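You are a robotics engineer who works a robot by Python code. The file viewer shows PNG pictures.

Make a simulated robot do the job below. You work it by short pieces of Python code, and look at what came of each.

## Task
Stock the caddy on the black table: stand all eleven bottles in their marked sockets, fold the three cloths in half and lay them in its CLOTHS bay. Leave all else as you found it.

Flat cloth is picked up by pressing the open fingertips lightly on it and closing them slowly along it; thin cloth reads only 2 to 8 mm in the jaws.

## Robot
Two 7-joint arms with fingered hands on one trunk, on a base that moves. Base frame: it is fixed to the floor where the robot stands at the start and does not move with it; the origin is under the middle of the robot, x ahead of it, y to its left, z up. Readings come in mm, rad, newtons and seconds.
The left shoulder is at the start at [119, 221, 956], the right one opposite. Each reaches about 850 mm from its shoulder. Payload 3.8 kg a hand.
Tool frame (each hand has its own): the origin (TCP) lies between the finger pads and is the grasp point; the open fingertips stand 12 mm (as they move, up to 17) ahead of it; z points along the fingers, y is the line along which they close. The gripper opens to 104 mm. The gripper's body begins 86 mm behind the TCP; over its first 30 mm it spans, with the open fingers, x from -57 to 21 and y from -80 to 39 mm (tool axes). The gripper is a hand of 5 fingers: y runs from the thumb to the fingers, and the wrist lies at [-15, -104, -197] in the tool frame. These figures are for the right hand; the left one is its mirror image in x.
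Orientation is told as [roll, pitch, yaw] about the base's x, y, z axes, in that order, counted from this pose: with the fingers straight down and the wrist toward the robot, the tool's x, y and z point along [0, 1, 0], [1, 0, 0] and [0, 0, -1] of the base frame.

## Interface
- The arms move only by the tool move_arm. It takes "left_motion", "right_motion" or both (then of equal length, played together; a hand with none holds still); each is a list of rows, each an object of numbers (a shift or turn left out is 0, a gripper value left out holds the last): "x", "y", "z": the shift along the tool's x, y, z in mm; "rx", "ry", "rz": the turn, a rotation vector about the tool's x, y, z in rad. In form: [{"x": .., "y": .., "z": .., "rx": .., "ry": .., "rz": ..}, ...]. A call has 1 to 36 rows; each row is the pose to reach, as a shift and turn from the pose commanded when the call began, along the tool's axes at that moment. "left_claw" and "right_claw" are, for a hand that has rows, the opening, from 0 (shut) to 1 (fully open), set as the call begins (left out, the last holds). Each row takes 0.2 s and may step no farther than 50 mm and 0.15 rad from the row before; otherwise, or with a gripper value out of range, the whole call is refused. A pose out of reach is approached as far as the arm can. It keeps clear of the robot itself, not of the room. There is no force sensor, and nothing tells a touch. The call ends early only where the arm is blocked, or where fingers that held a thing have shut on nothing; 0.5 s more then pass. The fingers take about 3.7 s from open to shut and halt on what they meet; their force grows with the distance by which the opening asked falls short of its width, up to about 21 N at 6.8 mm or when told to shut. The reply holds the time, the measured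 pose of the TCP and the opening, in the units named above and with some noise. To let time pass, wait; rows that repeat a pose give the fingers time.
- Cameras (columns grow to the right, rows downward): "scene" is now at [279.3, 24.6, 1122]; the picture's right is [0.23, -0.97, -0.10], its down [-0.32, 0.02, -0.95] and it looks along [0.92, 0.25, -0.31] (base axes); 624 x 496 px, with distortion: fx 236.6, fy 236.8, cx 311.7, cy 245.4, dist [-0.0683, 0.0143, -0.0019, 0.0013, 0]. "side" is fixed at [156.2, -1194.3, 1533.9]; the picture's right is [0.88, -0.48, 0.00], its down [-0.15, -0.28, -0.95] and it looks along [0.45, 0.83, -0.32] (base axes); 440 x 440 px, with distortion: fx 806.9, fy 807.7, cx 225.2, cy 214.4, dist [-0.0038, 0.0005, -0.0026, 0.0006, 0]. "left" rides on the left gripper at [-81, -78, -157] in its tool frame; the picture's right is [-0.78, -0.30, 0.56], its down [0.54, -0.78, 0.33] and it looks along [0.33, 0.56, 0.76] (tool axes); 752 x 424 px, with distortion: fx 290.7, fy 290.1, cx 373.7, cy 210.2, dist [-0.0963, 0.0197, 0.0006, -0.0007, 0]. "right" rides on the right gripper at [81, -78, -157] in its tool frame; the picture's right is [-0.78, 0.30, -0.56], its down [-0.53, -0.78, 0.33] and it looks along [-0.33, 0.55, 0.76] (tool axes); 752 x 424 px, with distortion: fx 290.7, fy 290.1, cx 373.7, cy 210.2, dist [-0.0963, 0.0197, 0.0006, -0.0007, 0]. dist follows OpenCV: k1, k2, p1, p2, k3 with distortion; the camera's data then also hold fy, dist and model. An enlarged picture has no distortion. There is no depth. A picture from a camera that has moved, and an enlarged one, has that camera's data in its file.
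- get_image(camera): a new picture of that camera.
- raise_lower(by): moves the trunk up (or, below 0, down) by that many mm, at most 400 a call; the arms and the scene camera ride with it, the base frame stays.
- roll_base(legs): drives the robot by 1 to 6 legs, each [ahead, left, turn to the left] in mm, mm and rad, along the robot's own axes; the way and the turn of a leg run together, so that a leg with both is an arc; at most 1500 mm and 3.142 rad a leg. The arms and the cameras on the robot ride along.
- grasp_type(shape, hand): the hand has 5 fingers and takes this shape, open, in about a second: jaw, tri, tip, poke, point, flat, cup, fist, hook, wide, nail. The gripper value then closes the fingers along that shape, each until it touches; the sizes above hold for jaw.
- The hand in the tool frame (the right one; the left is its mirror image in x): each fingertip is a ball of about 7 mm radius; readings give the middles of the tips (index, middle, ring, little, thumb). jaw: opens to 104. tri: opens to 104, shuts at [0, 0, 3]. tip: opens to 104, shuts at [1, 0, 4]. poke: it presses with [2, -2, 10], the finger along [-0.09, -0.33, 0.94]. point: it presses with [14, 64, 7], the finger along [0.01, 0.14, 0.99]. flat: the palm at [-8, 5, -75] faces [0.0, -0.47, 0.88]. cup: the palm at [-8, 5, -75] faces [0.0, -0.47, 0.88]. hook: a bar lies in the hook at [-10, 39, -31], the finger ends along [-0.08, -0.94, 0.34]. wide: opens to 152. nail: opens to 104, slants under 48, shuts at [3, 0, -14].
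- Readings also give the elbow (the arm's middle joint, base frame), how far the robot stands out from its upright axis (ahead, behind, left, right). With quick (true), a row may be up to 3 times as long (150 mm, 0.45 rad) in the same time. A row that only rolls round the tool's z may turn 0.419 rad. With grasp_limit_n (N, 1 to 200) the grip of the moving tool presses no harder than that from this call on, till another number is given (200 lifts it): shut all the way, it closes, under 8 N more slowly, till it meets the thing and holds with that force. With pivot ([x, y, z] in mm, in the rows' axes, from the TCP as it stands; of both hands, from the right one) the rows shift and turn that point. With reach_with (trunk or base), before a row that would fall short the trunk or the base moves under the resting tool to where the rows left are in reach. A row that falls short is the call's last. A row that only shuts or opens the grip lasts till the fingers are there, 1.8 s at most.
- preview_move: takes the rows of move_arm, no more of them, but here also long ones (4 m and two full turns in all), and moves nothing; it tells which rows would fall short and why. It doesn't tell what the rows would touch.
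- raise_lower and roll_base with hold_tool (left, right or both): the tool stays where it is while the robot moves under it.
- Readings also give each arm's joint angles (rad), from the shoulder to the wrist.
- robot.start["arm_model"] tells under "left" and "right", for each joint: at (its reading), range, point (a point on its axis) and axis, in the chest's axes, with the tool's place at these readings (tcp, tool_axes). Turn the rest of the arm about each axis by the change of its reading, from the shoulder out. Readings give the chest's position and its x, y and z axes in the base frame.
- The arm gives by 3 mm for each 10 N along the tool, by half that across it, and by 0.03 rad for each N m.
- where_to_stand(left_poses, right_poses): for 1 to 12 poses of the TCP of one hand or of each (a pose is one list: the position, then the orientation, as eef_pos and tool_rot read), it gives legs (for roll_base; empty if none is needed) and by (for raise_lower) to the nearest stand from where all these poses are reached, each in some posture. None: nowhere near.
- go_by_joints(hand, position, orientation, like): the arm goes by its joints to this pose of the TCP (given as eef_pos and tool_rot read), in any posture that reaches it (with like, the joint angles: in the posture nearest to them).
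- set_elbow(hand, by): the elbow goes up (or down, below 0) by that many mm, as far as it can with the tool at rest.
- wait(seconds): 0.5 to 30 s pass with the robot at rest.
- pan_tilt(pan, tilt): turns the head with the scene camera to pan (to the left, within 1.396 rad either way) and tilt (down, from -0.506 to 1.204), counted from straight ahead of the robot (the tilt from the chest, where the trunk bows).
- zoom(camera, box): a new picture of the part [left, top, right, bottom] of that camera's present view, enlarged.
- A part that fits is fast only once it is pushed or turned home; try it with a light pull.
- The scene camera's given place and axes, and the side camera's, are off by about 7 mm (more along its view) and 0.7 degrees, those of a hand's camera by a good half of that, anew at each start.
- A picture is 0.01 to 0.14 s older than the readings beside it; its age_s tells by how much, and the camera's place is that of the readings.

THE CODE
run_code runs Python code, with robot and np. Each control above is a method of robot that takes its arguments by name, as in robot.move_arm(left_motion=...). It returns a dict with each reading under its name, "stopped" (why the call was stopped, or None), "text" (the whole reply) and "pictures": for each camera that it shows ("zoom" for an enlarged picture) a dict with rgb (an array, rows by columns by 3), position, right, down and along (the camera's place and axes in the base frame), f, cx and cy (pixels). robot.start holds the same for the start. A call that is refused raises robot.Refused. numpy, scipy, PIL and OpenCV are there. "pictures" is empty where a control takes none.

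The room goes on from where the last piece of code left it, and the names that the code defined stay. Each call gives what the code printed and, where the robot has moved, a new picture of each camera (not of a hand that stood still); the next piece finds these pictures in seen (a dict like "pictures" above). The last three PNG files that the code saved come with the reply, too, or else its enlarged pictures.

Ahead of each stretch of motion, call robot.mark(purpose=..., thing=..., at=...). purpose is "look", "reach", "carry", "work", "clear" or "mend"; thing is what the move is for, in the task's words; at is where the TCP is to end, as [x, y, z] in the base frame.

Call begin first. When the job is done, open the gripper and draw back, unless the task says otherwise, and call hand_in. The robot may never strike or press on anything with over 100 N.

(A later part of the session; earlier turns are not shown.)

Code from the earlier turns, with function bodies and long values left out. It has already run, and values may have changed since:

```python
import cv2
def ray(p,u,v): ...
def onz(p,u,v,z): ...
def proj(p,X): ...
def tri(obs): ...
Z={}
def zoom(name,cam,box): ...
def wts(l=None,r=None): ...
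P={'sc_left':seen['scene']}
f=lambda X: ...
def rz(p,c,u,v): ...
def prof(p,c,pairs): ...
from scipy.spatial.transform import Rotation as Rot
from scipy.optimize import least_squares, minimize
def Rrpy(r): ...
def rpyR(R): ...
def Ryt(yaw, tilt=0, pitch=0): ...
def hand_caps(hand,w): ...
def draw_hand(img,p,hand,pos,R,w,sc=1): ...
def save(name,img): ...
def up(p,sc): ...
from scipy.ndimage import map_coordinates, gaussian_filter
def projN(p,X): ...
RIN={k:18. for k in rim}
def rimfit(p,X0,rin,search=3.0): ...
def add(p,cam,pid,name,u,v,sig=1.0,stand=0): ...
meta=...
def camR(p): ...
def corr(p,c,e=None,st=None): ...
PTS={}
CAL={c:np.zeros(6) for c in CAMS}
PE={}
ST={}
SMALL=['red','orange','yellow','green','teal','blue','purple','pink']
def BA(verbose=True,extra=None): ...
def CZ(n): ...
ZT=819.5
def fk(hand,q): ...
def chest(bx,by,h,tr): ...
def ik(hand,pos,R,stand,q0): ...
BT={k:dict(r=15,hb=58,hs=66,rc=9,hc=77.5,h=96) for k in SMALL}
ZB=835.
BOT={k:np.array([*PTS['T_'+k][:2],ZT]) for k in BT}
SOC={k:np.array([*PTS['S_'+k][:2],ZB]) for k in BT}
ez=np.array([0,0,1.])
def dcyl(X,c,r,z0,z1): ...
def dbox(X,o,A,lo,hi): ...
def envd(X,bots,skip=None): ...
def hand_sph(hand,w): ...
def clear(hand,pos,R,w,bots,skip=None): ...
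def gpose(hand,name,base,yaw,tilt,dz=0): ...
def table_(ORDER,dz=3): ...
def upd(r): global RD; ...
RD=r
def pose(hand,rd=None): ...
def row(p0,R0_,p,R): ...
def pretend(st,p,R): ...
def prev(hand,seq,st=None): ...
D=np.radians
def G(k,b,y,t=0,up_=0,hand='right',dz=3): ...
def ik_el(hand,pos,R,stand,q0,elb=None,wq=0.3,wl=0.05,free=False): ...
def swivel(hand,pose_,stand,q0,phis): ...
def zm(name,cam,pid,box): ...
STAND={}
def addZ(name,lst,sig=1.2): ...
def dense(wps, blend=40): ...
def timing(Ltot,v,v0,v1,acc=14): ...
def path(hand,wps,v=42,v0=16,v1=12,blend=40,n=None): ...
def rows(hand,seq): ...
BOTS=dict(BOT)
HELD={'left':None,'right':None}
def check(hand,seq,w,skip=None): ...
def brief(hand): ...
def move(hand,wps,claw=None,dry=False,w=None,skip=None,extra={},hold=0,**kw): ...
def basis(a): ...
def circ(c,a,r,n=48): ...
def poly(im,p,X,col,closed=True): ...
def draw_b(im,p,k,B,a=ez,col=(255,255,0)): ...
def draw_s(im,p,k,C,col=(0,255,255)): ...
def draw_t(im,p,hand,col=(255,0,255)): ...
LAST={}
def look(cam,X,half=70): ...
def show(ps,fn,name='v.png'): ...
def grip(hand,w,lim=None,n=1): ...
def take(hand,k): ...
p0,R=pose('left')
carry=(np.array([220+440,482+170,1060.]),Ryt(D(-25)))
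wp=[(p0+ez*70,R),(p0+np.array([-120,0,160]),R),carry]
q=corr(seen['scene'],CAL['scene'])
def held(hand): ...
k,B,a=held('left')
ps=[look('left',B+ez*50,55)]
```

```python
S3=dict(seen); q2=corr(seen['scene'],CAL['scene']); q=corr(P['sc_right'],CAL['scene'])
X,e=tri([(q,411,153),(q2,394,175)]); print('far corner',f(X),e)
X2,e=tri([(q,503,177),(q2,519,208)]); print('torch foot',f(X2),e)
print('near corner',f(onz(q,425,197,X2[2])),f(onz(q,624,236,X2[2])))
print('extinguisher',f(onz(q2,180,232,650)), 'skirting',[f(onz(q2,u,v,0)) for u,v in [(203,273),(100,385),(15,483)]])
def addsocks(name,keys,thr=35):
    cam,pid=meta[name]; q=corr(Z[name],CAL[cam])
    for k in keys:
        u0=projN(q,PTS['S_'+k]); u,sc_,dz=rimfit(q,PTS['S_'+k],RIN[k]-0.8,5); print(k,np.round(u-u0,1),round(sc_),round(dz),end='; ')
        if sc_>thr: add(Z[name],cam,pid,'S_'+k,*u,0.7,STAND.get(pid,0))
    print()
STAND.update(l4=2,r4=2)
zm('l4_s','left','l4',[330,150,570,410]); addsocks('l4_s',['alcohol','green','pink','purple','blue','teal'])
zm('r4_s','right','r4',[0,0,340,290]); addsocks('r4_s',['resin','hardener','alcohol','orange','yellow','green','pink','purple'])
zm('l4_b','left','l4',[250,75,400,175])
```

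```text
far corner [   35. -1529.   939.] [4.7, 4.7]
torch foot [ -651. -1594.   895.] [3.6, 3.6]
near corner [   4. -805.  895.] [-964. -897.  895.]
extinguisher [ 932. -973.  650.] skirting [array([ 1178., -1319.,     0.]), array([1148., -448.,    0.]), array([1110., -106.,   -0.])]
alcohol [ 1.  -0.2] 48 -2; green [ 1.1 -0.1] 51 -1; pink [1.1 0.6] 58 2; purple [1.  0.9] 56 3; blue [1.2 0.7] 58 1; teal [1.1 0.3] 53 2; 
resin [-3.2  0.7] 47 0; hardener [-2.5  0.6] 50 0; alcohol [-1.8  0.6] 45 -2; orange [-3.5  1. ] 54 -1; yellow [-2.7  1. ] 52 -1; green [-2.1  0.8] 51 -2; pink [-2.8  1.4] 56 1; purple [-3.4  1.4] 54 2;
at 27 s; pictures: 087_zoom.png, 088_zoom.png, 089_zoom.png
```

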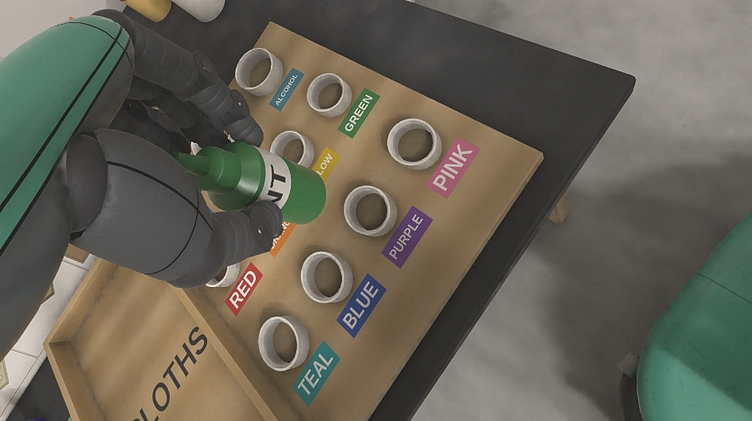

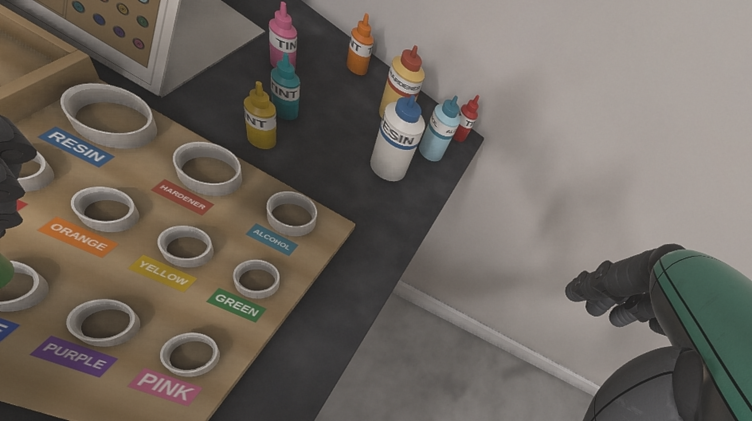

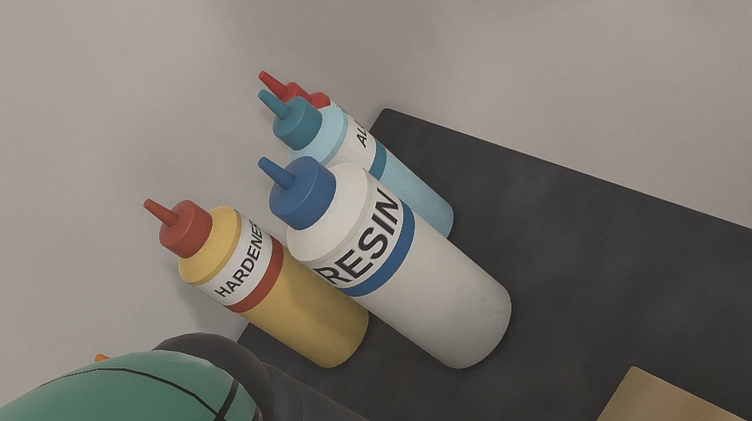

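```python
addZ('T_hardener',[('l4_b',147,204)],1.5);addZ('T_resin',[('l4_b',263,161),('r4_s',415,96)],1.5);addZ('T_alcohol',[('l4_b',262,93),('r4_s',456,97)],1.5);addZ('T_red',[('l4_b',262,74),('r4_s',477,96)],1.5)
addZ('T_yellow',[('r4_s',259,83)]);addZ('T_teal',[('r4_s',286,56)]);addZ('T_pink',[('r4_s',283,3)]);addZ('T_orange',[('r4_s',366,15)])
addZ('C_fr',[('l4_b',634,366),('r4_s',355,225),('l4_s',271,21)],1.5);addZ('C_nr',[('l4_s',543,153)],2)
zoom('sc_right2','scene',[380,140,624,370]); print(Z['sc_right2']['f'])
save('w.png',np.hstack([Z['sc_right']['rgb'],Z['sc_right2']['rgb']]))
```

```text
471.3
at 27 s; pictures: w.png
```

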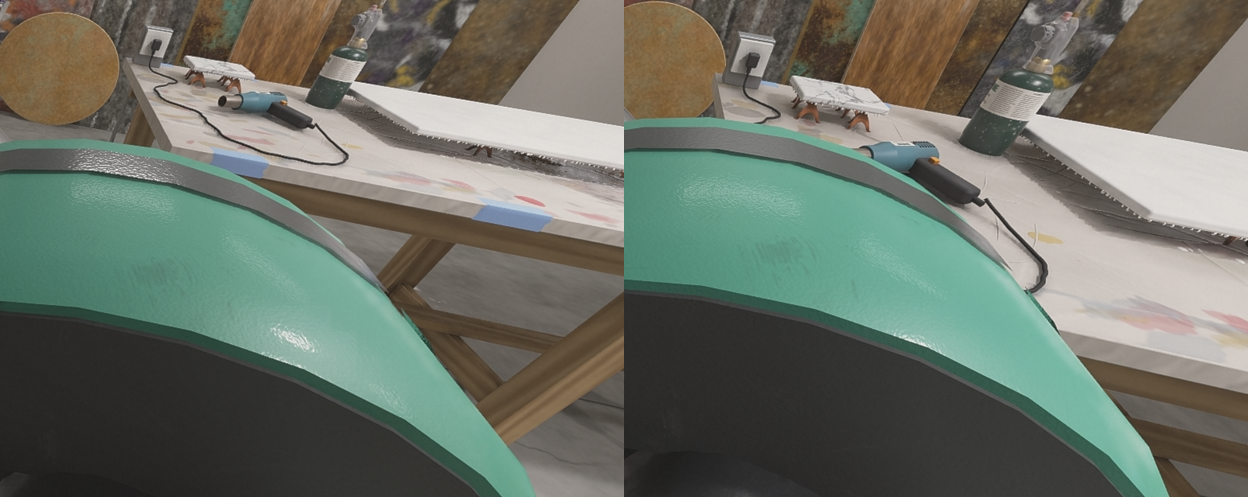

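```python
a=corr(Z['sc_right'],CAL['scene']); b=corr(Z['sc_right2'],CAL['scene'])
for n,(u1,u2) in {'cord turn':((346,155),(1045-624,271)),'canvas corner':((415,134),(1150-624,220)),'gun end':((311,125),(981-624,202)),'torch':((321,107),(984-624,154))}.items(): print(n,tri([(a,*u1),(b,*u2)]))
for z in (880,900): print(z,f(onz(a,167,148,z)),f(onz(a,624,232,z)),f(onz(b,1062-624,331,z)),f(onz(b,624,362,z)))
def sim(st,legs,n=24):
    x,y,h=st; out=[(x,y,h)]
    for a_,l_,t_ in legs:
        for i in range(n):
            h+=t_/n/2; x+=(a_*np.cos(h)-l_*np.sin(h))/n; y+=(a_*np.sin(h)+l_*np.cos(h))/n; h+=t_/n/2; out.append((x,y,h))
    return np.array(out)
def based(st,pt):
    Q=Rot.from_euler('z',-st[2]).as_matrix()[:2,:2]; l=Q@(np.array(pt)-st[:2]); q_=np.abs(l-np.array([-62.5,0]))-np.array([307.5-110,300-110]); return np.linalg.norm(np.maximum(q_,0))+min(q_.max(),0)-110
obst={'leg':[(495,-106),(497,-142),(575,-138),(700,-120),(800,-112)],'other':[(10,-790),(-200,-810),(20,-1000)],'ext':[(950,-950)]}
st0=np.array([80,-138,0.004])
for legs in ([[40,-690,D(100)],[40,0,0]],[[90,-640,D(100)]],[[110,-660,D(100)]]):
    T=sim(st0,legs); print(np.round(T[-1],2),{k:round(min(based(t,p) for t in T for p in v)) for k,v in obst.items()})
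sol=least_squares(lambda x:sim(st0,[[x[0],x[1],D(100)-.004]])[-1][:2]-[560,-445],[90,-640]); print(sol.x)
T=sim(st0,[[*sol.x,D(100)-.004]]); print({k:round(min(based(t,p) for t in T for p in v)) for k,v in obst.items()})
```

```text
cord turn (array([-463.342, -981.021,  916.564]), [0.7, 0.7])
canvas corner (array([ -689.944, -1171.394,   955.476]), [2.2, 2.2])
gun end (array([ -435.257, -1152.87 ,   930.143]), [0.8, 0.8])
torch (array([ -589.625, -1485.09 ,   910.438]), [0.1, 0.1])
880 [ -29. -866.  880.] [-1058.  -949.   880.] [-461. -887.  880.] [-711. -927.  880.]
900 [ -14. -807.  900.] [-995. -886.  900.] [-432. -857.  900.] [-670. -895.  900.]
[ 561.01 -459.2     1.75] {'leg': 64, 'other': 22, 'ext': 163}
[ 562.46 -436.74    1.75] {'leg': 42, 'other': 48, 'ext': 220}
[ 587.19 -434.48    1.75] {'leg': 44, 'other': 50, 'ext': 209}
[  82.217 -643.311]
{'leg': 51, 'other': 44, 'ext': 213}
at 27 s; pictures: none, as the robot has not moved
```

```python
robot.mark(purpose='reach',thing='resin bottle',at=[582,48,1187])
upd(robot.roll_base(legs=[[82,-643,1.741]])); print(RD['stopped'],RD['robot x, y, heading'],RD['chest position'],RD['stands out'],RD['left_opening'])
upd(robot.pan_tilt(pan=-0.6,tilt=0.7)); print(RD['text'])
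```

```text
None [551.3, -439.2, 1.746] [552.0, -434.4, 1174.1] [560.0, 390.0, 550.0, 470.0] 21.4
time_s: 33.7
left_eef_pos: [309.4, -32.8, 1060.1]
left_tool_rot: [0.0, -0.002, 1.307]
left_opening: 22.9
left_shape: jaw
left_fingertips: [[-6.1, 17.5, 3.7], [11.2, 17.3, 4.4], [27.6, 11.3, 0.5], [42.8, 13.7, -12.3], [0.2, -21.3, 3.4]]
left_joint angles: [1.239, 1.126, -0.789, 2.251, 1.292, -1.436, 0.576]
left_elbow: [52.0, -342.0, 1125.9]
right_eef_pos: [575.0, 54.0, 1186.8]
right_tool_rot: [-0.007, 0.0, 1.747]
right_opening: 103.8
right_shape: jaw
right_fingertips: [[5.6, 58.2, 3.3], [-11.0, 59.7, 3.0], [-28.3, 58.7, 0.1], [-43.0, 57.3, -19.3], [-1.0, -58.6, 2.1]]
right_joint angles: [1.97, 0.744, -1.237, 1.908, -1.799, 1.737, -2.046]
right_elbow: [898.0, -107.1, 1244.0]
trunk travel left (down, up): [-246.0, 210.0]
robot x, y, heading: [551.3, -439.2, 1.746]
stands out: [560.0, 390.0, 550.0, 470.0]
chest position: [552.1, -434.2, 1174.1]
chest axes: [[-0.1741, 0.9777, -0.1172], [-0.9845, -0.1753, 0.0], [-0.0206, 0.1153, 0.9931]]
head pan, tilt: [-0.602, 0.7]
at 34 s; pictures: scene, right, left, side
```

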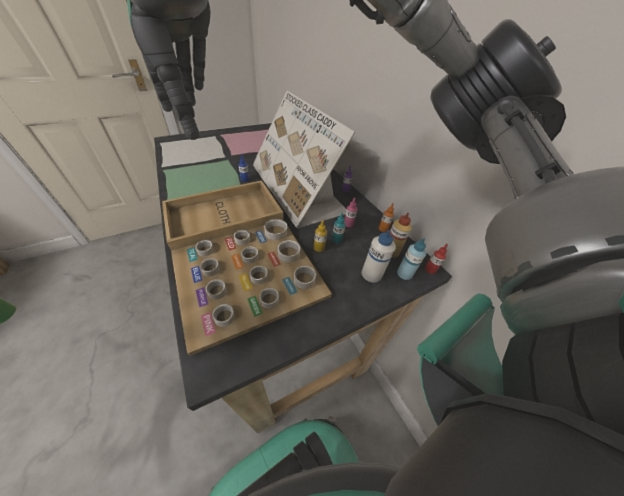

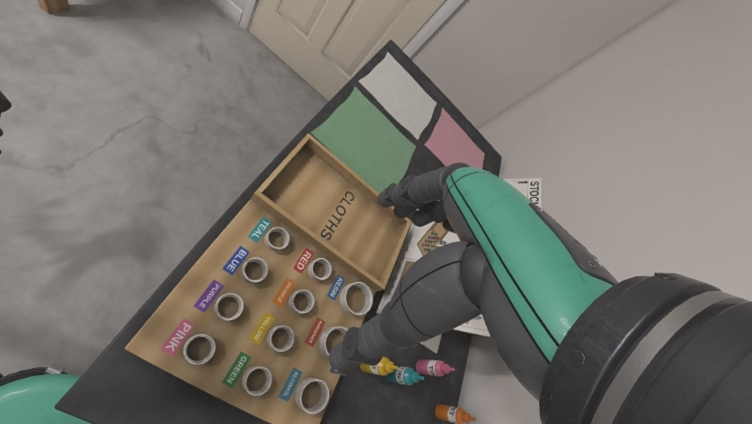

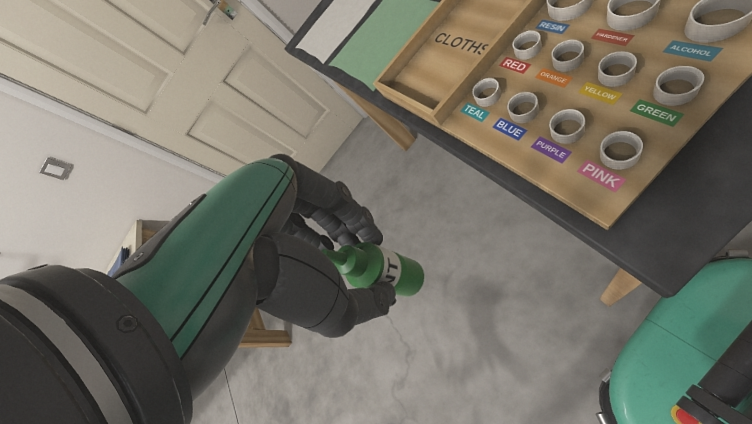

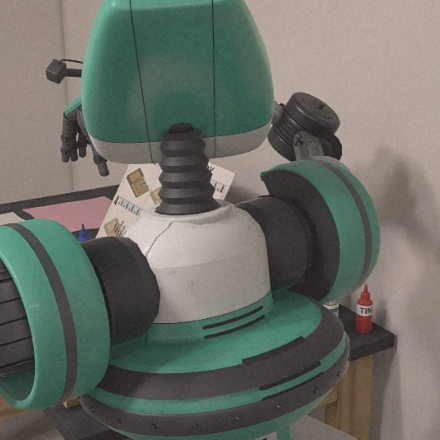

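```python
S4=dict(seen); STAND.update(s5=3,l5=3,r5=3)
zm('s5_s','scene','s5',[180,205,340,335]); addsocks('s5_s',list(BT))
zm('r5_s','right','r5',[160,210,400,424]); addsocks('r5_s',[k for k in BT if k!='hardener'])
zm('l5_s','left','l5',[460,0,752,190]); addsocks('l5_s',SMALL)
zm('s5_b','scene','s5',[305,160,460,290])
zm('r5_b','right','r5',[345,340,495,424])
k,B,a=held('left')
ps=[look('left',B+ez*50,55)]
show(ps,lambda im,p:(draw_b(im,p,k,B,a),draw_t(im,p,'left')))
save('w.png',Z['s5_b']['rgb']);save('x.png',Z['r5_b']['rgb'])
```

```text
red [-1.7  1.7] 52 -1; orange [-1.6  1.8] 54 1; yellow [-1.3  1.9] 54 1; green [-1.   2.4] 53 0; teal [-1.5  1.9] 54 1; blue [-1.8  1.9] 56 -1; purple [-2.3  2.4] 57 0; pink [-1.5  2.9] 55 1; resin [-1.4  1.5] 48 1; hardener [-1.4  1.7] 51 0; alcohol [-1.4  2.1] 52 1; 
red [-3.6  2.1] 53 0; orange [-3.7  2.4] 56 0; yellow [-3.9  3.4] 53 0; green [-4.   4.5] 54 2; teal [-4.2  2. ] 57 0; blue [-4.4  2.3] 59 1; purple [-5.1  3.1] 60 2; pink [-5.8  4.5] 59 1; resin [-2.9  2.4] 47 0; alcohol [-3.4  4.5] 52 0; 
red [ 4.2 -0.9] 49 0; orange [ 5.1 -1.3] 51 0; yellow [ 6.5 -1.6] 50 0; green [ 9.5 -1.9] 49 0; teal [ 4.  -0.4] 51 0; blue [ 3.6 -0.2] 54 -1; purple [4.7 0.1] 54 0; pink [ 7.  -0.1] 51 1;
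at 34 s; pictures: v.png, w.png, x.png
```

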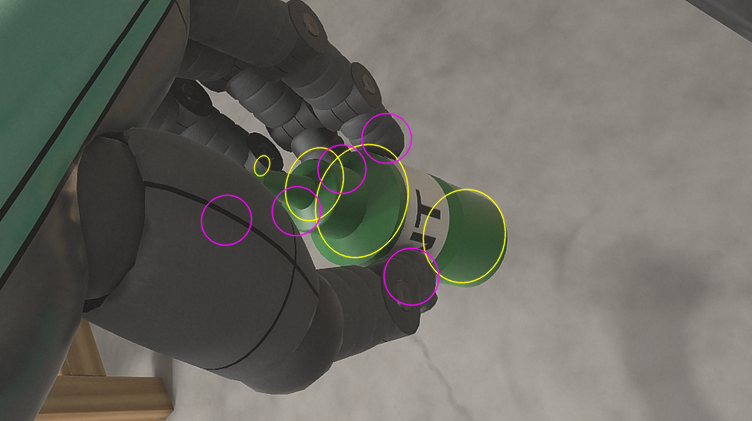

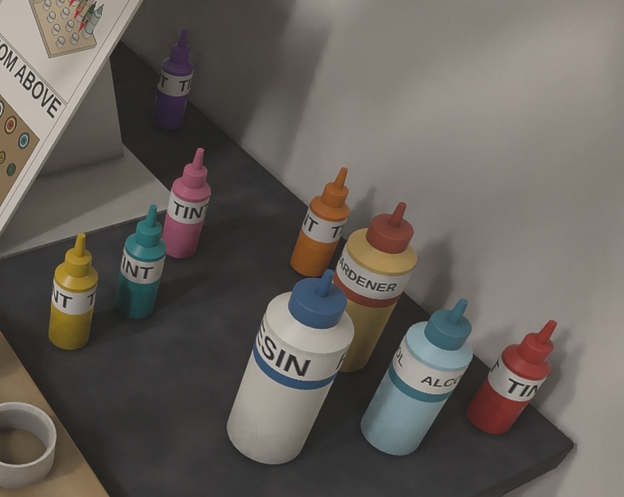

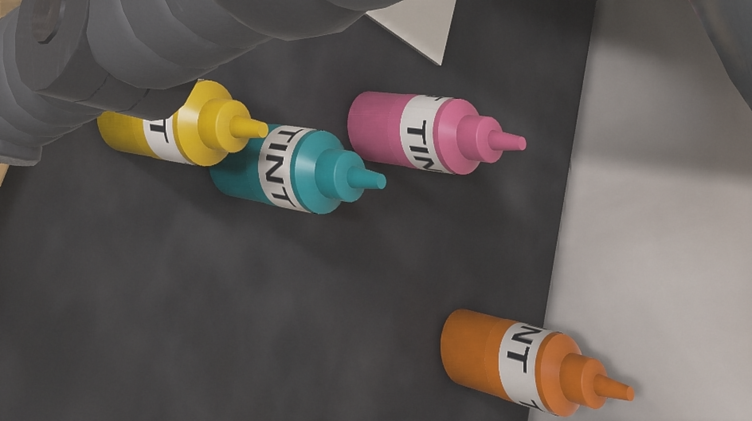

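```python
for k,uv in {'purple':(184,31),'pink':(200,150),'teal':(153,207),'yellow':(82,235),'orange':(345,169),'hardener':(402,205),'resin':(329,272),'alcohol':(464,301),'red':(553,323)}.items(): addZ('T_'+k,[('s5_b',*uv)])
for k,uv in {'pink':(523,143),'teal':(383,181),'yellow':(264,129),'orange':(631,393)}.items(): addZ('T_'+k,[('r5_b',*uv)],1.5)
addZ('TB_fr',[('s5_b',576,445),('l4_b',384,108),('r4_s',484,137)],3)
addZ('prop',[('s5_b',124,155),('side_purple',120,380)],2)
BA()
for n in sorted(PTS): print(n,np.round(PTS[n],1))
for k in PE: print(k,PE[k])
c=corr(Z['r5_b'],CAL['right'],PE[('right','r5')],ST[3]); print('edge',[f(onz(c,u,v,ZT)) for u,v in [(595,5),(545,320)]])
c=corr(Z['s5_b'],CAL['scene'],PE[('scene','s5')],ST[3]); print('edge',[f(onz(c,u,v,ZT)) for u,v in [(122,42),(200,113),(300,200)]])
```

```text
rms 0.3784169328812706
scene [ 7.154  1.134 17.013  0.005 -0.004 -0.005]
side [ 0.072 -0.391 -4.     0.003  0.004  0.002]
left [ 3.244  0.859 -3.529 -0.003 -0.007 -0.005]
right [-0.013 -2.906 -3.158  0.006  0.008  0.009]
stand 1 [ 0.889 -0.622  0.001]
stand 2 [ 0.65  -0.696 -0.   ]
stand 3 [ 0.752  1.02  -0.   ]
C_fr [783.3 -58.3 835.5]
C_nr [475.8 -78.  833.6]
S_alcohol [739.7  -1.1 858.8]
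S_blue [542.3 105.3 854.8]
S_green [648.  -24.3 854.8]
S_hardener [733.7  88.8 858.8]
S_orange [639.1 111.6 854.8]
S_pink [551.1 -30.6 854.7]
S_purple [546.8  37.4 854.8]
S_red [634.7 179.4 854.8]
S_resin [728.  178.5 858.8]
S_teal [537.7 173.1 854.8]
S_yellow [643.5  43.7 854.8]
TB_fr [1121.2 -121.4  815.9]
T_alcohol [996.8 -65.8 945.9]
T_blue [713.4 512.3 916. ]
T_green [914.2 710.  916. ]
T_hardener [1011.2   12.6  956.7]
T_orange [1048.9  100.7  916. ]
T_pink [956.3 157.3 916.1]
T_purple [1043.1  328.5  916.1]
T_red [1073.6  -80.9  916. ]
T_resin [913.4 -34.8 967.6]
T_teal [887.8 107.6 916.1]
T_yellow [826.   95.8 916.2]
bay_fl [753.9 409.1 865.3]
bay_nl [445.  388.9 866.7]
card_bl [768.4 610.8 824. ]
card_tl [ 917.6  620.1 1084.6]
card_tr [ 945.2  203.  1084.1]
cg_fl [680.2 692.8 820.2]
cg_fr [692.4 444.2 821.4]
cp_nr [701.4 732.  820.7]
prop [974.2 291.  820.3]
('left', 'l0') [-0.667 -0.838  0.714  0.001 -0.001  0.001]
('left', 'l1') [-0.388 -0.295  0.257 -0.002 -0.     0.002]
('right', 'r0') [ 0.028  1.168  0.972  0.002 -0.002 -0.   ]
('right', 'r1') [ 1.034  0.66   0.19  -0.002 -0.    -0.002]
('scene', 's0') [ 0.102 -0.202  0.011 -0.    -0.     0.   ]
('scene', 's1') [-0.12  -0.037  0.074  0.    -0.    -0.   ]
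('scene', 's2') [ 0.004  0.167 -0.134  0.     0.    -0.   ]
('left', 'l3') [ 0.169 -0.27  -0.988 -0.001  0.    -0.   ]
('right', 'r3') [-0.425 -0.135  0.11  -0.001 -0.001 -0.   ]
('scene', 's3') [ 0.038  0.045 -0.137  0.     0.     0.   ]
('left', 'l4') [ 0.119 -0.11   0.035  0.001 -0.001  0.001]
('left', 'l5') [-0.579  0.044 -0.654  0.002  0.002  0.001]
('right', 'r4') [-0.078  0.066  0.022 -0.    -0.001 -0.001]
('right', 'r5') [ 0.962  0.412 -0.709  0.003  0.002 -0.   ]
('scene', 's5') [-0.039 -0.048  0.182 -0.    -0.     0.   ]
edge [array([1088.,  295.,  820.]), array([1099.,  134.,  820.])]
edge [array([1077.,  489.,  820.]), array([1085.,  333.,  820.]), array([1097.,  178.,  820.])]
at 34 s; pictures: none, as the robot has not moved
```

```python
for k in BT:
    SOC[k]=np.array([*PTS['S_'+k][:2],ZB])
    if k in BOTS: BOT[k]=BOTS[k]=np.array([*PTS['T_'+k][:2],ZT])
def chest_now(): return np.array(RD['chest position']),np.array(RD['chest axes']).T
_chest=chest
def chest(*st): return chest_now() if len(st)==0 else _chest(*st)
q2=np.array([1.6,1.8,-1.7,2.3,1.1,-0.9,0.4])
for y in (70,85,100):
    print(y); swivel('right',G('resin',BOT,y,0,80),(),q2,[60,80,100])
def jsim(hand,q0,q1,w=104):
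    c,Rc=chest_now(); out=[]
    for t in np.linspace(0,1,11):
        p,R,pts=fk(hand,q0+(q1-q0)*t); p=Rc@p+c; R=Rc@R; print(round(t,1),f(p),'elb',f(Rc@pts[3]+c),'wr',f(Rc@pts[5]+c),clear(hand,p,R,w,BOTS))
qn=np.array(RD['right_joint angles'])
q1,e,el=ik_el('right',*G('resin',BOT,80,0,90),(),q2,np.array([1000,-300,1170]),0.05,0.01); print(q1,e,el)
jsim('right',qn,q1)
```

```text
70
    60 [ 2.6   2.17 -2.14  2.46  0.96 -1.66  0.78] 6.3 [1027. -387. 1045.] d 255
    80 [ 1.97  2.06 -1.67  2.46  1.11 -1.39  0.93] 6.3 [1049. -413. 1135.] d 255
    100 [ 1.32  2.11 -1.17  2.46  1.22 -1.12  1.06] 6.3 [1043. -422. 1226.] d 255
85
    60 [ 2.53  2.24 -2.05  2.45  1.1  -1.52  0.48] 0.0 [1021. -409. 1041.] d 268
    80 [ 1.96  2.14 -1.66  2.45  1.23 -1.23  0.61] 0.0 [1043. -437. 1131.] d 268
    100 [ 1.35  2.19 -1.23  2.45  1.34 -0.94  0.7 ] 0.0 [1037. -445. 1227.] d 268
100
    60 [ 2.5   2.25 -2.    2.38  1.28 -1.44  0.17] 0.0 [1021. -416. 1044.] d 288
    80 [ 1.94  2.16 -1.64  2.38  1.43 -1.14  0.24] 0.0 [1041. -443. 1132.] d 288
    100 [ 1.36  2.21 -1.25  2.38  1.58 -0.84  0.26] 0.0 [1035. -450. 1227.] d 288
[ 1.916  2.114 -1.589  2.463  1.216 -1.28   0.727] 0.4090271037737465 [1045.49  -430.584 1140.642]
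0.0 [ 575.   53. 1187.] elb [ 898. -107. 1244.] wr [ 607.  -47. 1385.] (316.9, 'caddy')
0.1 [ 537.   17. 1182.] elb [ 932. -126. 1235.] wr [ 646.  -37. 1370.] (291.8, 'caddy')
0.2 [ 509.  -15. 1215.] elb [ 963. -149. 1225.] wr [ 684.  -32. 1354.] (297.1, 'caddy')
0.3 [ 506.  -22. 1274.] elb [ 990. -177. 1214.] wr [ 721.  -32. 1336.] (328.6, 'caddy')
0.4 [ 538.    7. 1335.] elb [1013. -207. 1203.] wr [ 757.  -36. 1318.] (317.4, 'wall')
0.5 [ 605.   60. 1368.] elb [1032. -241. 1192.] wr [ 790.  -45. 1299.] (257.1, 'card')
0.6 [ 696.  113. 1353.] elb [1045. -277. 1181.] wr [ 821.  -57. 1281.] (225.1, 'card')
0.7 [ 791.  141. 1289.] elb [1053. -315. 1170.] wr [ 849.  -74. 1262.] (193.2, 'resin')
0.8 [ 868.  124. 1192.] elb [1056. -353. 1159.] wr [ 873.  -93. 1243.] (131.5, 'card')
0.9 [ 909.   62. 1090.] elb [1054. -392. 1150.] wr [ 892. -115. 1225.] (88.3, 'card')
1.0 [ 911.  -34. 1011.] elb [1045. -431. 1141.] wr [ 908. -139. 1208.] (59.5, 'resin')
at 34 s; pictures: none, as the robot has not moved
```

```python
g=G('resin',BOT,95,0); pre=G('resin',BOT,95,0,90)
q1,e,el=ik_el('right',*pre,(),q2,np.array([1030,-430,1220]),0.05,0.01); print(q1,e,el, clear('right',*g,104,BOTS,'resin'))
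robot.mark(purpose='reach',thing='resin bottle',at=g[0].tolist())
try:
    upd(robot.go_by_joints(hand='right',position=pre[0].tolist(),orientation=rpyR(pre[1]).tolist(),like=q1.tolist())); brief('right')
    ps=[look('right',BOT['resin']+ez*120,90),look('scene',BOT['resin']+ez*130,130)]
    show(ps,lambda im,p:(draw_b(im,p,'resin',BOT['resin']),draw_t(im,p,'right')))
except robot.Refused as e: print(e)
```

```text
[ 1.404  2.199 -1.238  2.402  1.519 -0.909  0.402] 0.0030609964876435803 [1036.221 -450.719 1220.625] (36.6, 'hardener')
right t 38.2 stop None pos [910.4, -35.3, 1010.4] rot [-0.002, -0.002, 1.66] open 103.8 q [ 1.36  2.21 -1.22  2.4   1.53 -0.88  0.4 ] elbow [1034.9, -452.0, 1228.1]
at 39 s; pictures: scene, right, side, v.png
```

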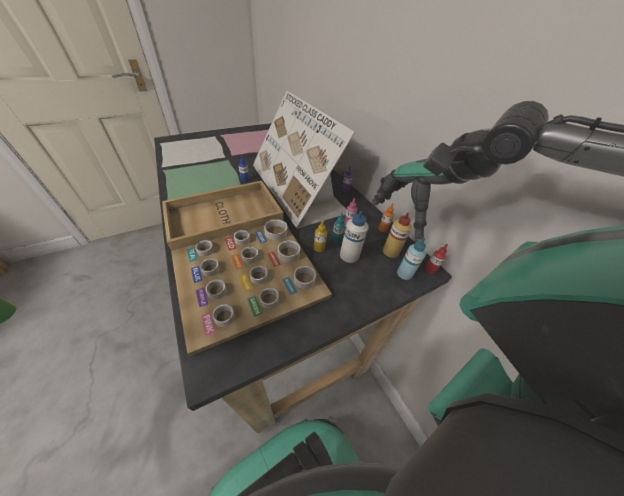

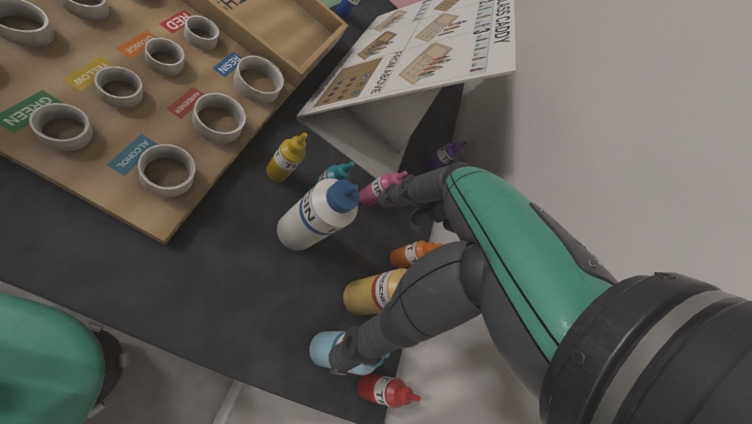

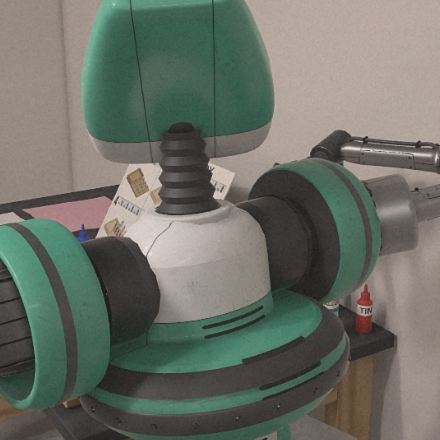

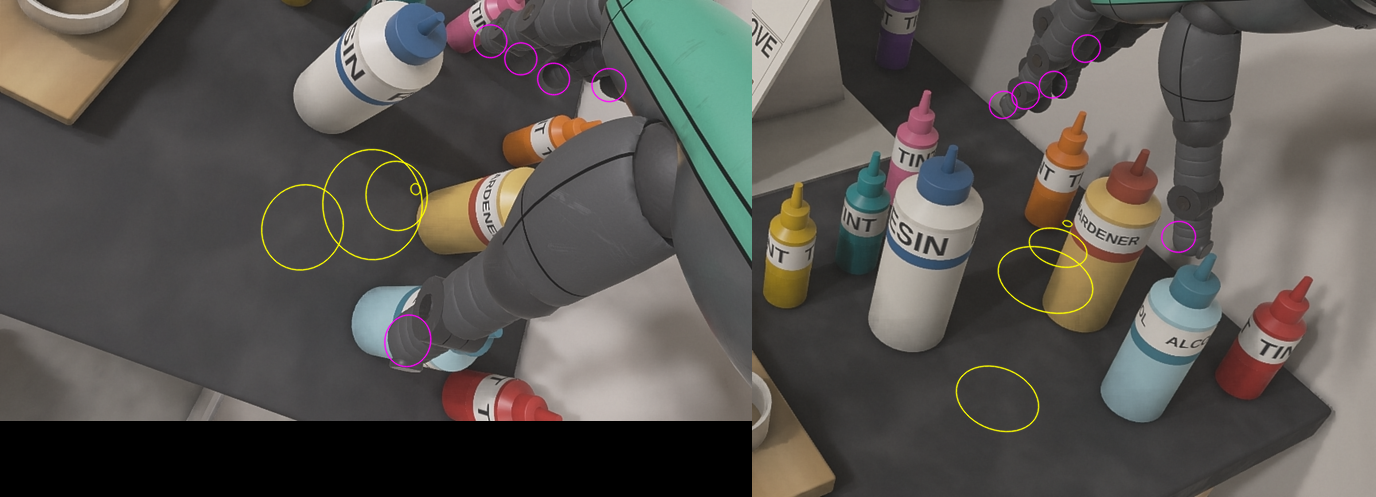

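```python
print(RD['text'][:200])
ps=[look('scene',np.array([950,90,880.]),170)]
def allb(im,p):
    for k,B in BOTS.items(): draw_b(im,p,k,B)
show(ps,allb,'v.png')
ps2=[look('right',np.array([900,40,900.]),85)]
save('w.png',ps2[0]['rgb']); save('x.png',ps[0]['rgb'])
```

```text
time_s: 38.2
left_eef_pos: [309.5, -33.0, 1060.1]
left_tool_rot: [0.0, -0.002, 1.307]
left_opening: 22.0
left_shape: jaw
left_fingertips: [[-6.1, 17.5, 3.7], [11.6, 17.6, 3.7], [27.6, 11.3, 0.5], [42.
at 39 s; pictures: v.png, w.png, x.png
```

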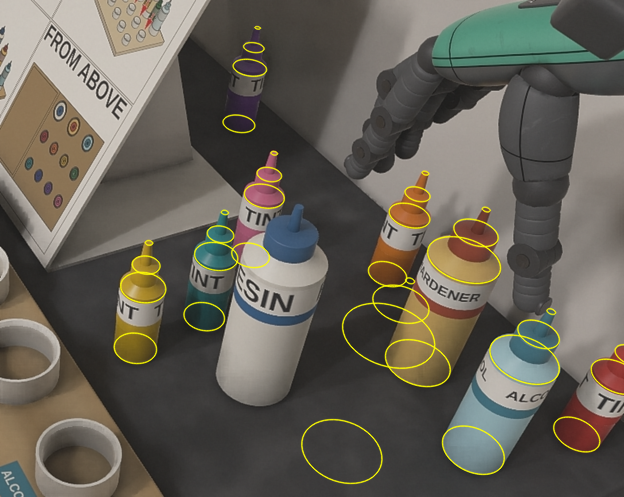

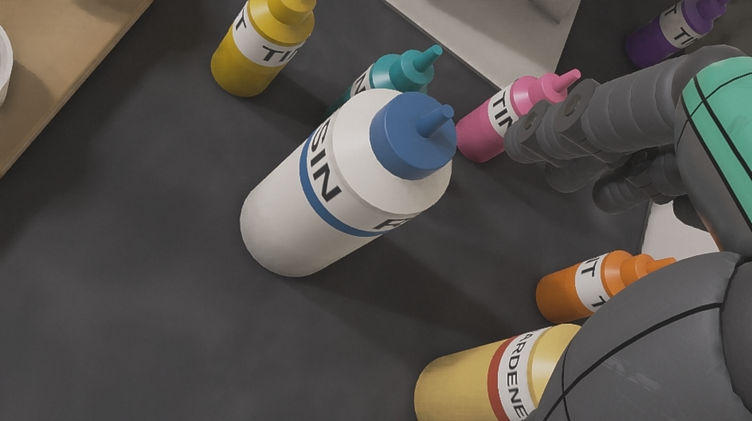

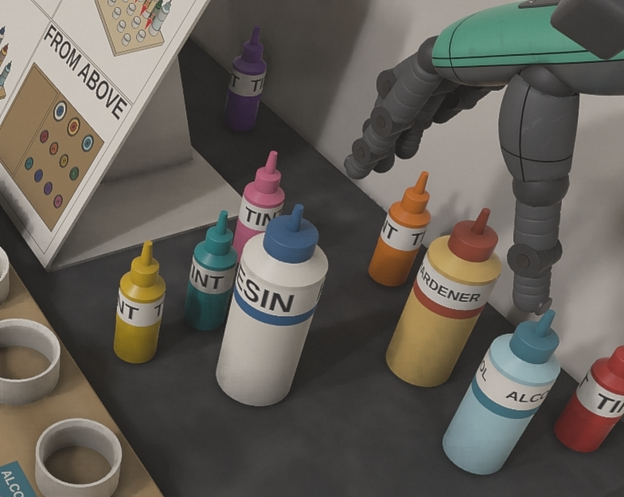

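```python
print(tri([(ps[0],298,207),(ps2[0],447,111)]),onz(ps[0],298,207,967.6),onz(ps2[0],447,111,967.6))
LAB={k:(34.5,56.5) for k in SMALL}; LAB.update(resin=(76,83),hardener=(69,75.5),alcohol=(62,68))
def bfeat(p,k,B,a):
    b=BT[k]; a=a/np.linalg.norm(a); v=p['position']-B; vp=v-a*(v@a); dp=np.linalg.norm(vp); e1=vp/dp; e2=np.cross(a,e1); hcam=v@a
    X=[];T=[]
    def side(r0,r1,h0,h1,n):
        for sg in(-1,1):
            for t in np.linspace(0,1,n):
                r=r0+(r1-r0)*t; ph=np.arccos(min(r/dp,1)); X.append(B+a*(h0+(h1-h0)*t)+r*(np.cos(ph)*e1+sg*np.sin(ph)*e2)); T.append(a)
    def arc(r,h,p0,p1,n):
        for ph in np.linspace(p0,p1,n): X.append(B+a*h+r*(np.cos(ph)*e1+np.sin(ph)*e2)); T.append(-np.sin(ph)*e1+np.cos(ph)*e2)
    side(b['r'],b['r'],3,b['hb']-3,14); side(b['rc'],b['rc'],b['hs']+3,b['hc']-2,3); side(3.2,2.5,b['h']-10,b['h']-1,4)
    arc(b['r'],0.3,-1.3,1.3,20); arc(b['rc'],b['hc']-0.5,np.pi-1.2,np.pi+1.2,8); arc(2.3,b['h'],np.pi-1,np.pi+1,3)
    for h in LAB[k]: arc(b['r'],h,-1.2,1.2,12)
    X=np.array(X);T=np.array(T); u=projN(p,X); t=projN(p,X+T*0.5)-u; t/=np.linalg.norm(t,axis=1)[:,None]+1e-9
    return u,np.stack([-t[:,1],t[:,0]],1)
def prep(p,sig): return gaussian_filter(np.sqrt(p['rgb'].astype(float))*16,(sig,sig,0))
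def escore(I,u,n,d):
    H,W=I.shape[:2]; ok=(u[:,0]>2)&(u[:,0]<W-3)&(u[:,1]>2)&(u[:,1]<H-3)
    g=np.stack([map_coordinates(I[...,c],[(u+n*d)[:,1],(u+n*d)[:,0]],order=1,mode='nearest')-map_coordinates(I[...,c],[(u-n*d)[:,1],(u-n*d)[:,0]],order=1,mode='nearest') for c in range(3)],1)
    m=np.linalg.norm(g,axis=1); return np.mean(ok*np.log1p(m/12))
def bfit(pics,k,B0,a0=ez,free='xy',scales=(4,2,1.1)):
    idx=[i for i,c in enumerate('xyzuv') if c in free]; x=np.zeros(5); hm=BT[k]['hb']*0.6
    def un(x):
        a=a0+np.array([x[3],x[4],0])/50; a/=np.linalg.norm(a); return B0+a0*hm+x[:3]-a*hm,a
    for sg in scales:
        Is=[prep(p,sg) for p in pics]
        def c(y):
            xx=x.copy(); xx[idx]=y; B,a=un(xx)
            return -sum(escore(I,*bfeat(p,k,B,a),sg) for I,p in zip(Is,pics))+2e-4*np.sum(xx**2)
        y0=x[idx]; r=minimize(c,y0,method='Nelder-Mead',options=dict(xatol=.03,fatol=1e-4,initial_simplex=np.vstack([y0,y0+np.eye(len(idx))*sg*0.4]))); x[idx]=r.x
    B,a=un(x); return B,a,round(-r.fun/len(pics),2)
X=tri([(ps[0],298,207),(ps2[0],447,111)])[0]; B0=np.array([X[0],X[1],ZT])
for pp in ([ps[0]],[ps2[0]]): print(bfit(pp,'resin',B0))
B,a,sc_=bfit([ps[0],ps2[0]],'resin',B0,free='xyzuv'); print(B,a,sc_)
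def draw_f(im,p,k,B,a):
    for u in bfeat(p,k,B,a)[0]: cv2.circle(im,(int(u[0]*16),int(u[1]*16)),16,(255,255,0),-1,cv2.LINE_AA,4)
show([ps2[0],ps[0]],lambda im,p:draw_f(im,p,'resin',B,a))
```

```text
(array([883.819,  37.178, 975.338]), [3.4, 3.4]) [890.133  40.695 967.6  ] [885.329  47.802 967.6  ]
(array([891.315,  41.788, 819.5  ]), array([0., 0., 1.]), np.float64(1.66))
(array([883.264,  47.926, 819.5  ]), array([0., 0., 1.]), np.float64(1.31))
[889.982  40.335 821.591] [-0.001 -0.002  1.   ] 1.02
at 39 s; pictures: v.png
```

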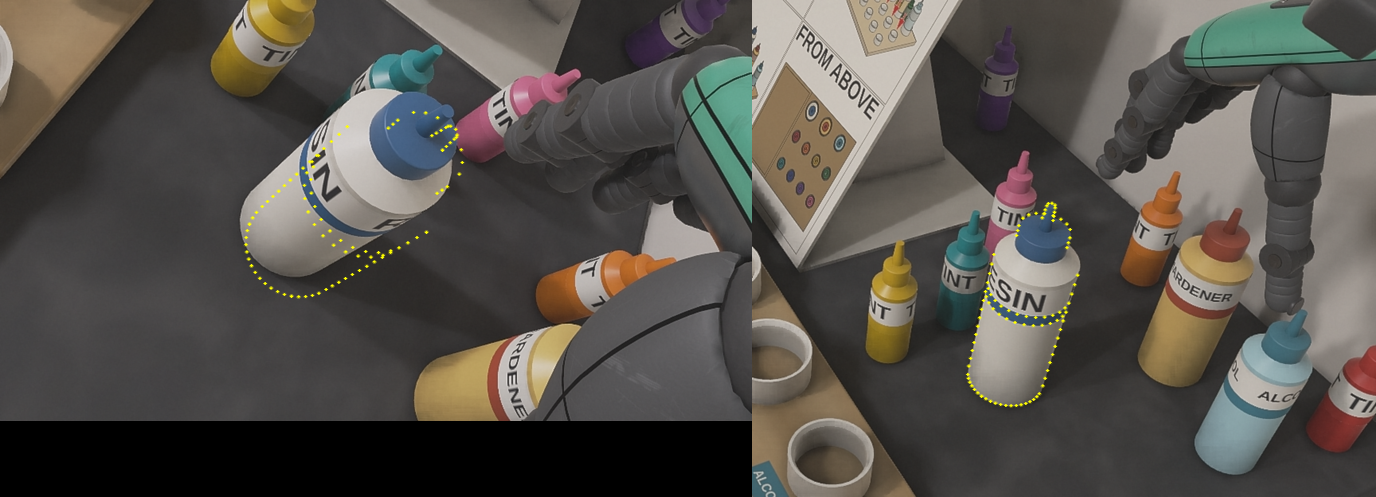

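```python
BOT['resin']=BOTS['resin']=np.array([891.0,41.6,ZT])
FULL=set()   # sockets that hold a bottle
def occluded(p,X,hands=('left','right'),skip=None):
    # is the ray from the camera to any of the points X cut by a hand or a bottle?
    o=p['position']; d=X-o; L=np.linalg.norm(d,axis=1); d=d/L[:,None]; occ=np.zeros(len(X),bool); Cs=[];rs=[]
    for h in hands:
        p0,R=pose(h); Pp,r_=hand_sph(h,RD[h+'_opening']); m=np.linalg.norm(Pp@R.T+p0-o,axis=1)>r_+25; Cs.append((Pp@R.T+p0)[m]); rs.append(r_[m]+1)
    L_=[(k,B,ez) for k,B in BOTS.items()]+[held(h) for h in HELD if HELD[h]]
    for k,B,a in L_:
        if k==skip: continue
        b=BT[k]; hs=np.arange(b['r']*.6,b['hb'],8); Cs.append(B+np.outer(hs,a)); rs.append(np.full(len(hs),b['r'])); Cs.append(np.array([B+a*(b['hs']+5),B+a*(b['h']-10)])); rs.append(np.array([b['rc'],5]))
    C=np.vstack(Cs)-o; r_=np.concatenate(rs); t=d@C.T; d2=(C**2).sum(1)[None]-t*t
    return ((d2<r_[None]**2)&(t>0)&(t<L[:,None])).any(1)
def inside(p,X,m=4):
    u=projN(p,X); H,W=p['rgb'].shape[:2]; z=(X-p['position'])@p['along']; Xc=X-p['position']
    return (u[:,0]>m)&(u[:,0]<W-m)&(u[:,1]>m)&(u[:,1]<H-m)&(z>0.45*np.linalg.norm(Xc,axis=1))
def raw_zoom(cam,base,q,X,half):
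    u=projN(q,X); d=np.linalg.norm(X-q['position']); H,W=base['rgb'].shape[:2]; rr=np.hypot(u[0]-base['cx'],u[1]-base['cy'])/base['f']
    hh=max(half*base['f']/d*(1+0.6*rr*rr),H/10); hw=hh*W/H
    box=[max(0,u[0]-hw),max(0,u[1]-hh),min(W,u[0]+hw),min(H,u[1]+hh)]
    return robot.zoom(camera=cam,box=[int(round(b)) for b in box])['pictures']['zoom']
def corrE(p,cam,E,c0):
    q=corr(p,CAL[cam]); Q=Rot.from_rotvec(E[3:]).as_matrix(); q['position']=c0+Q@(q['position']-c0)+E[:3]
    for n in('right','down','along'): q[n]=Q@q[n]
    return q
EDATA={'left':[],'right':[]}; ENOW={'left':np.zeros(6),'right':np.zeros(6),'scene':np.zeros(6)}
def locate(cam,E0=None,search=5,skip=(),verbose=True,sig=(3,.012)):
    base=robot.get_image(camera=cam)['pictures'][cam]
    c0=pose(cam)[0] if cam!='scene' else np.array([750,50,850.]); E0=ENOW[cam].copy() if E0 is None else np.array(E0,float); E=E0.copy(); obs=[]
    def solve():
        def res(E_):
            r=[(E_-E0)/np.array([sig[0]]*3+[sig[1]]*3)]
            for z,X,u,s_,n in obs:
                q=corrE(z,cam,E_,c0); r.append((projN(q,X)-u)*np.linalg.norm(X-q['position'])/z['f']/s_)
            return np.concatenate(r)
        return least_squares(res,E,loss='cauchy',f_scale=1.5,x_scale=[1,1,1,.004,.004,.004])
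    q=corrE(base,cam,E,c0)
    for k in sorted(BT,key=lambda k:np.linalg.norm(SOC[k]-q['position'])):
        X=PTS['S_'+k]; ring=circ(X,ez,RIN[k]+1,16)
        if k in FULL or k in skip or inside(q,ring).mean()<0.9 or occluded(q,ring).mean()>0.3: continue
        z=raw_zoom(cam,base,q,X,60); u,sc_,dz=rimfit(corrE(z,cam,E,c0),X,RIN[k]-0.8,search if len(obs)<2 else 3)
        if sc_>33 and abs(dz)<9: obs.append((z,X,u,0.3,'S'+k)); E=solve().x; q=corrE(base,cam,E,c0)
    for k,B in BOTS.items():
        ax=B+np.outer(np.linspace(0,BT[k]['h'],9),ez)
        if k in skip or k not in GOOD or inside(q,ax).mean()<0.85 or occluded(q,ax,skip=k).mean()>0.35 or np.linalg.norm(B-q['position'])>700 or B[1]>300: continue
        mid=B+ez*BT[k]['h']*0.5; z=raw_zoom(cam,base,q,mid,BT[k]['h']*0.75); qq=corrE(z,cam,E,c0)
        Bf,a,sc_=bfit([qq],k,B,free='xy',scales=(4,2,1.1))
        if sc_>0.85 and np.linalg.norm(Bf-B)<6: obs.append((z,mid,projN(qq,Bf+mid-B),0.5,k)); E=solve().x; q=corrE(base,cam,E,c0)
    if obs:
        sol=solve(); E=sol.x; rr=sol.fun[6:].reshape(-1,2); cov=np.linalg.inv(sol.jac.T@sol.jac)
        if verbose: print(cam,'E',np.round(E[:3],1),np.round(E[3:],4),'sd',np.round(np.sqrt(np.diag(cov))[:3],1),' '.join('%s:%.1f'%(o[4],np.linalg.norm(e)*o[3]) for o,e in zip(obs,rr)))
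        if cam!='scene': EDATA[cam].append(dict(q=np.array(RD[cam+'_joint angles']),pose=pose(cam),chest=chest_now(),E=E.copy(),cov=cov,obs=[({a:b for a,b in o[0].items() if a!='rgb'},)+o[1:] for o in obs]))
    else: print(cam,'no landmarks')
    ENOW[cam]=E; return E
GOOD=set(BT)-{'green'}
def lookE(cam,X,half=70):
    look(cam,X,half); return corrE(LAST[cam],cam,ENOW[cam],pose(cam)[0] if cam!='scene' else np.array([750,50,850.]))
def tpose(hand):
    p0,R=pose(hand); E=ENOW[hand]; return p0+E[:3],Rot.from_rotvec(E[3:]).as_matrix()@R
def told(hand,p,R,E=None):
    E=ENOW[hand] if E is None else E; return p-E[:3],Rot.from_rotvec(-E[3:]).as_matrix()@R
def draw_t(im,p,hand,col=(255,0,255)):
    p0,R=tpose(hand)
    for t in RD[hand+'_fingertips']:
        X=p0+R@np.array(t); poly(im,p,circ(X,X-p['position'],7),col)
locate('scene',sig=(1.5,.003)); locate('right',search=11,sig=(6,.025))
pa=lookE('right',np.array([900,0,900.]),120); pb=lookE('scene',np.array([900,0,960.]),120)
show([pa,pb],lambda im,p:(allb(im,p),draw_t(im,p,'right')))
```

```text
scene E [ 0.6  0.8 -0. ] [-0.     0.002 -0.001] sd [0.1 0.3 0.3] Spink:0.1 Sgreen:0.0 Salcohol:0.3 Spurple:0.2 Syellow:0.1 Sblue:0.1 Shardener:0.2 Sorange:0.1 Steal:0.1 Sred:0.1 Sresin:0.2 yellow:0.9 teal:1.5 resin:0.7 hardener:0.6 alcohol:0.4
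right E [ 6.2 -2.9 -2. ] [-0.012 -0.012 -0.007] sd [0.6 0.5 0.4] Salcohol:0.6 Sgreen:0.4 Shardener:0.4 Syellow:1.2 Sorange:0.1 Sresin:0.2 Sred:0.5 red:0.3 orange:0.2 yellow:1.0 resin:0.6 hardener:0.9
at 39 s; pictures: v.png
```

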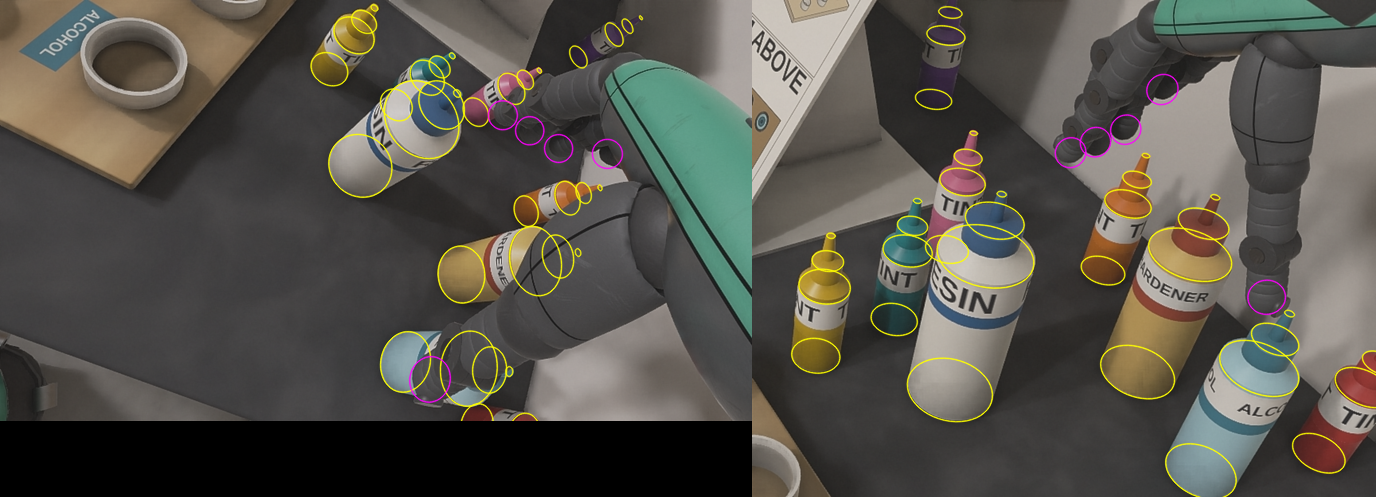

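```python
def check(hand,seq,w,skip=None):
    E=ENOW[hand]; seq=[(p+E[:3],Rot.from_rotvec(E[3:]).as_matrix()@R) for p,R in seq]
    c=[clear(hand,p,R,w,BOTS,skip) for p,R in seq]; i=int(np.argmin([k[0] for k in c])); out='hand %s row %d/%d'%(c[i],i+1,len(seq))
    if HELD[hand]:
        k,Bl,al=HELD[hand]; b=BT[k]; cc=[]
        for p,R in seq:
            X=np.array([p+R@(Bl+al*h) for h in np.arange(b['r']*0.6,b['hb'],8)]); Dd={n:v.min()-b['r'] for n,v in envd(X,BOTS,k).items() if n not in('table','caddy')}; n=min(Dd,key=Dd.get); cc.append((round(float(Dd[n]),1),n))
        i=int(np.argmin([k[0] for k in cc])); out+=' load %s row %d'%(cc[i],i+1)
    return out
def held(hand):
    k,Bl,al=HELD[hand]; p0,R=tpose(hand); return k,p0+R@Bl,R@al
def take(hand,k):
    p0,R=tpose(hand); HELD[hand]=(k,R.T@(BOTS[k]-p0),R.T@ez); del BOTS[k]
print([(y,clear('right',*G('resin',BOT,y,0),72,BOTS,'resin')) for y in (60,70,80,95)])
g=told('right',*G('resin',BOT,80,0)); wp=[(g[0]+ez*85,g[1]),g]
move('right',wp,dry=True,w=74,v=30,v1=8,blend=22)
robot.mark(purpose='mend',thing='resin bottle (shifted on the table)',at=g[0].tolist())
move('right',wp,claw=72/104,v=30,v1=8,blend=22)
def inspect(hand,k,B,a=ez,loc=True):
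    if loc: locate(hand,skip=(k,))
    pa=lookE(hand,B+a*BT[k]['h']*0.6,BT[k]['h']*0.5+20); pb=lookE('scene',B+a*BT[k]['h']*0.6,BT[k]['h']*0.5+40)
    p0,R=tpose(hand); print('grip point in tool frame',np.round(R.T@(B+a*(BT[k]['hb']-9)-p0),1))
    show([pa,pb],lambda im,p:(draw_b(im,p,k,B,a),draw_t(im,p,hand))); return pa,pb
pa,pb=inspect('right','resin',BOT['resin'])
```

```text
[(60, (18.1, 'teal')), (70, (12.9, 'teal')), (80, (10.4, 'teal')), (95, (11.8, 'teal'))]
hand (9.1, 'resin') row 6/7 | every row is in reach
right t 40.5 stop None pos [882.6, 45.5, 922.9] rot [0.014, -0.005, 1.402] open 70.1 q [ 1.12  1.79 -1.22  2.25  0.95 -0.94  1.09] elbow [1054.0, -331.2, 1199.1]
right E [ 7.1 -1.9 -4. ] [-0.004 -0.009 -0.011] sd [0.6 1.1 1. ] Salcohol:0.2 Shardener:0.3 yellow:0.6 teal:0.3
grip point in tool frame [-1.6 -1.8  1.4]
at 40 s; pictures: scene, right, side, v.png
```

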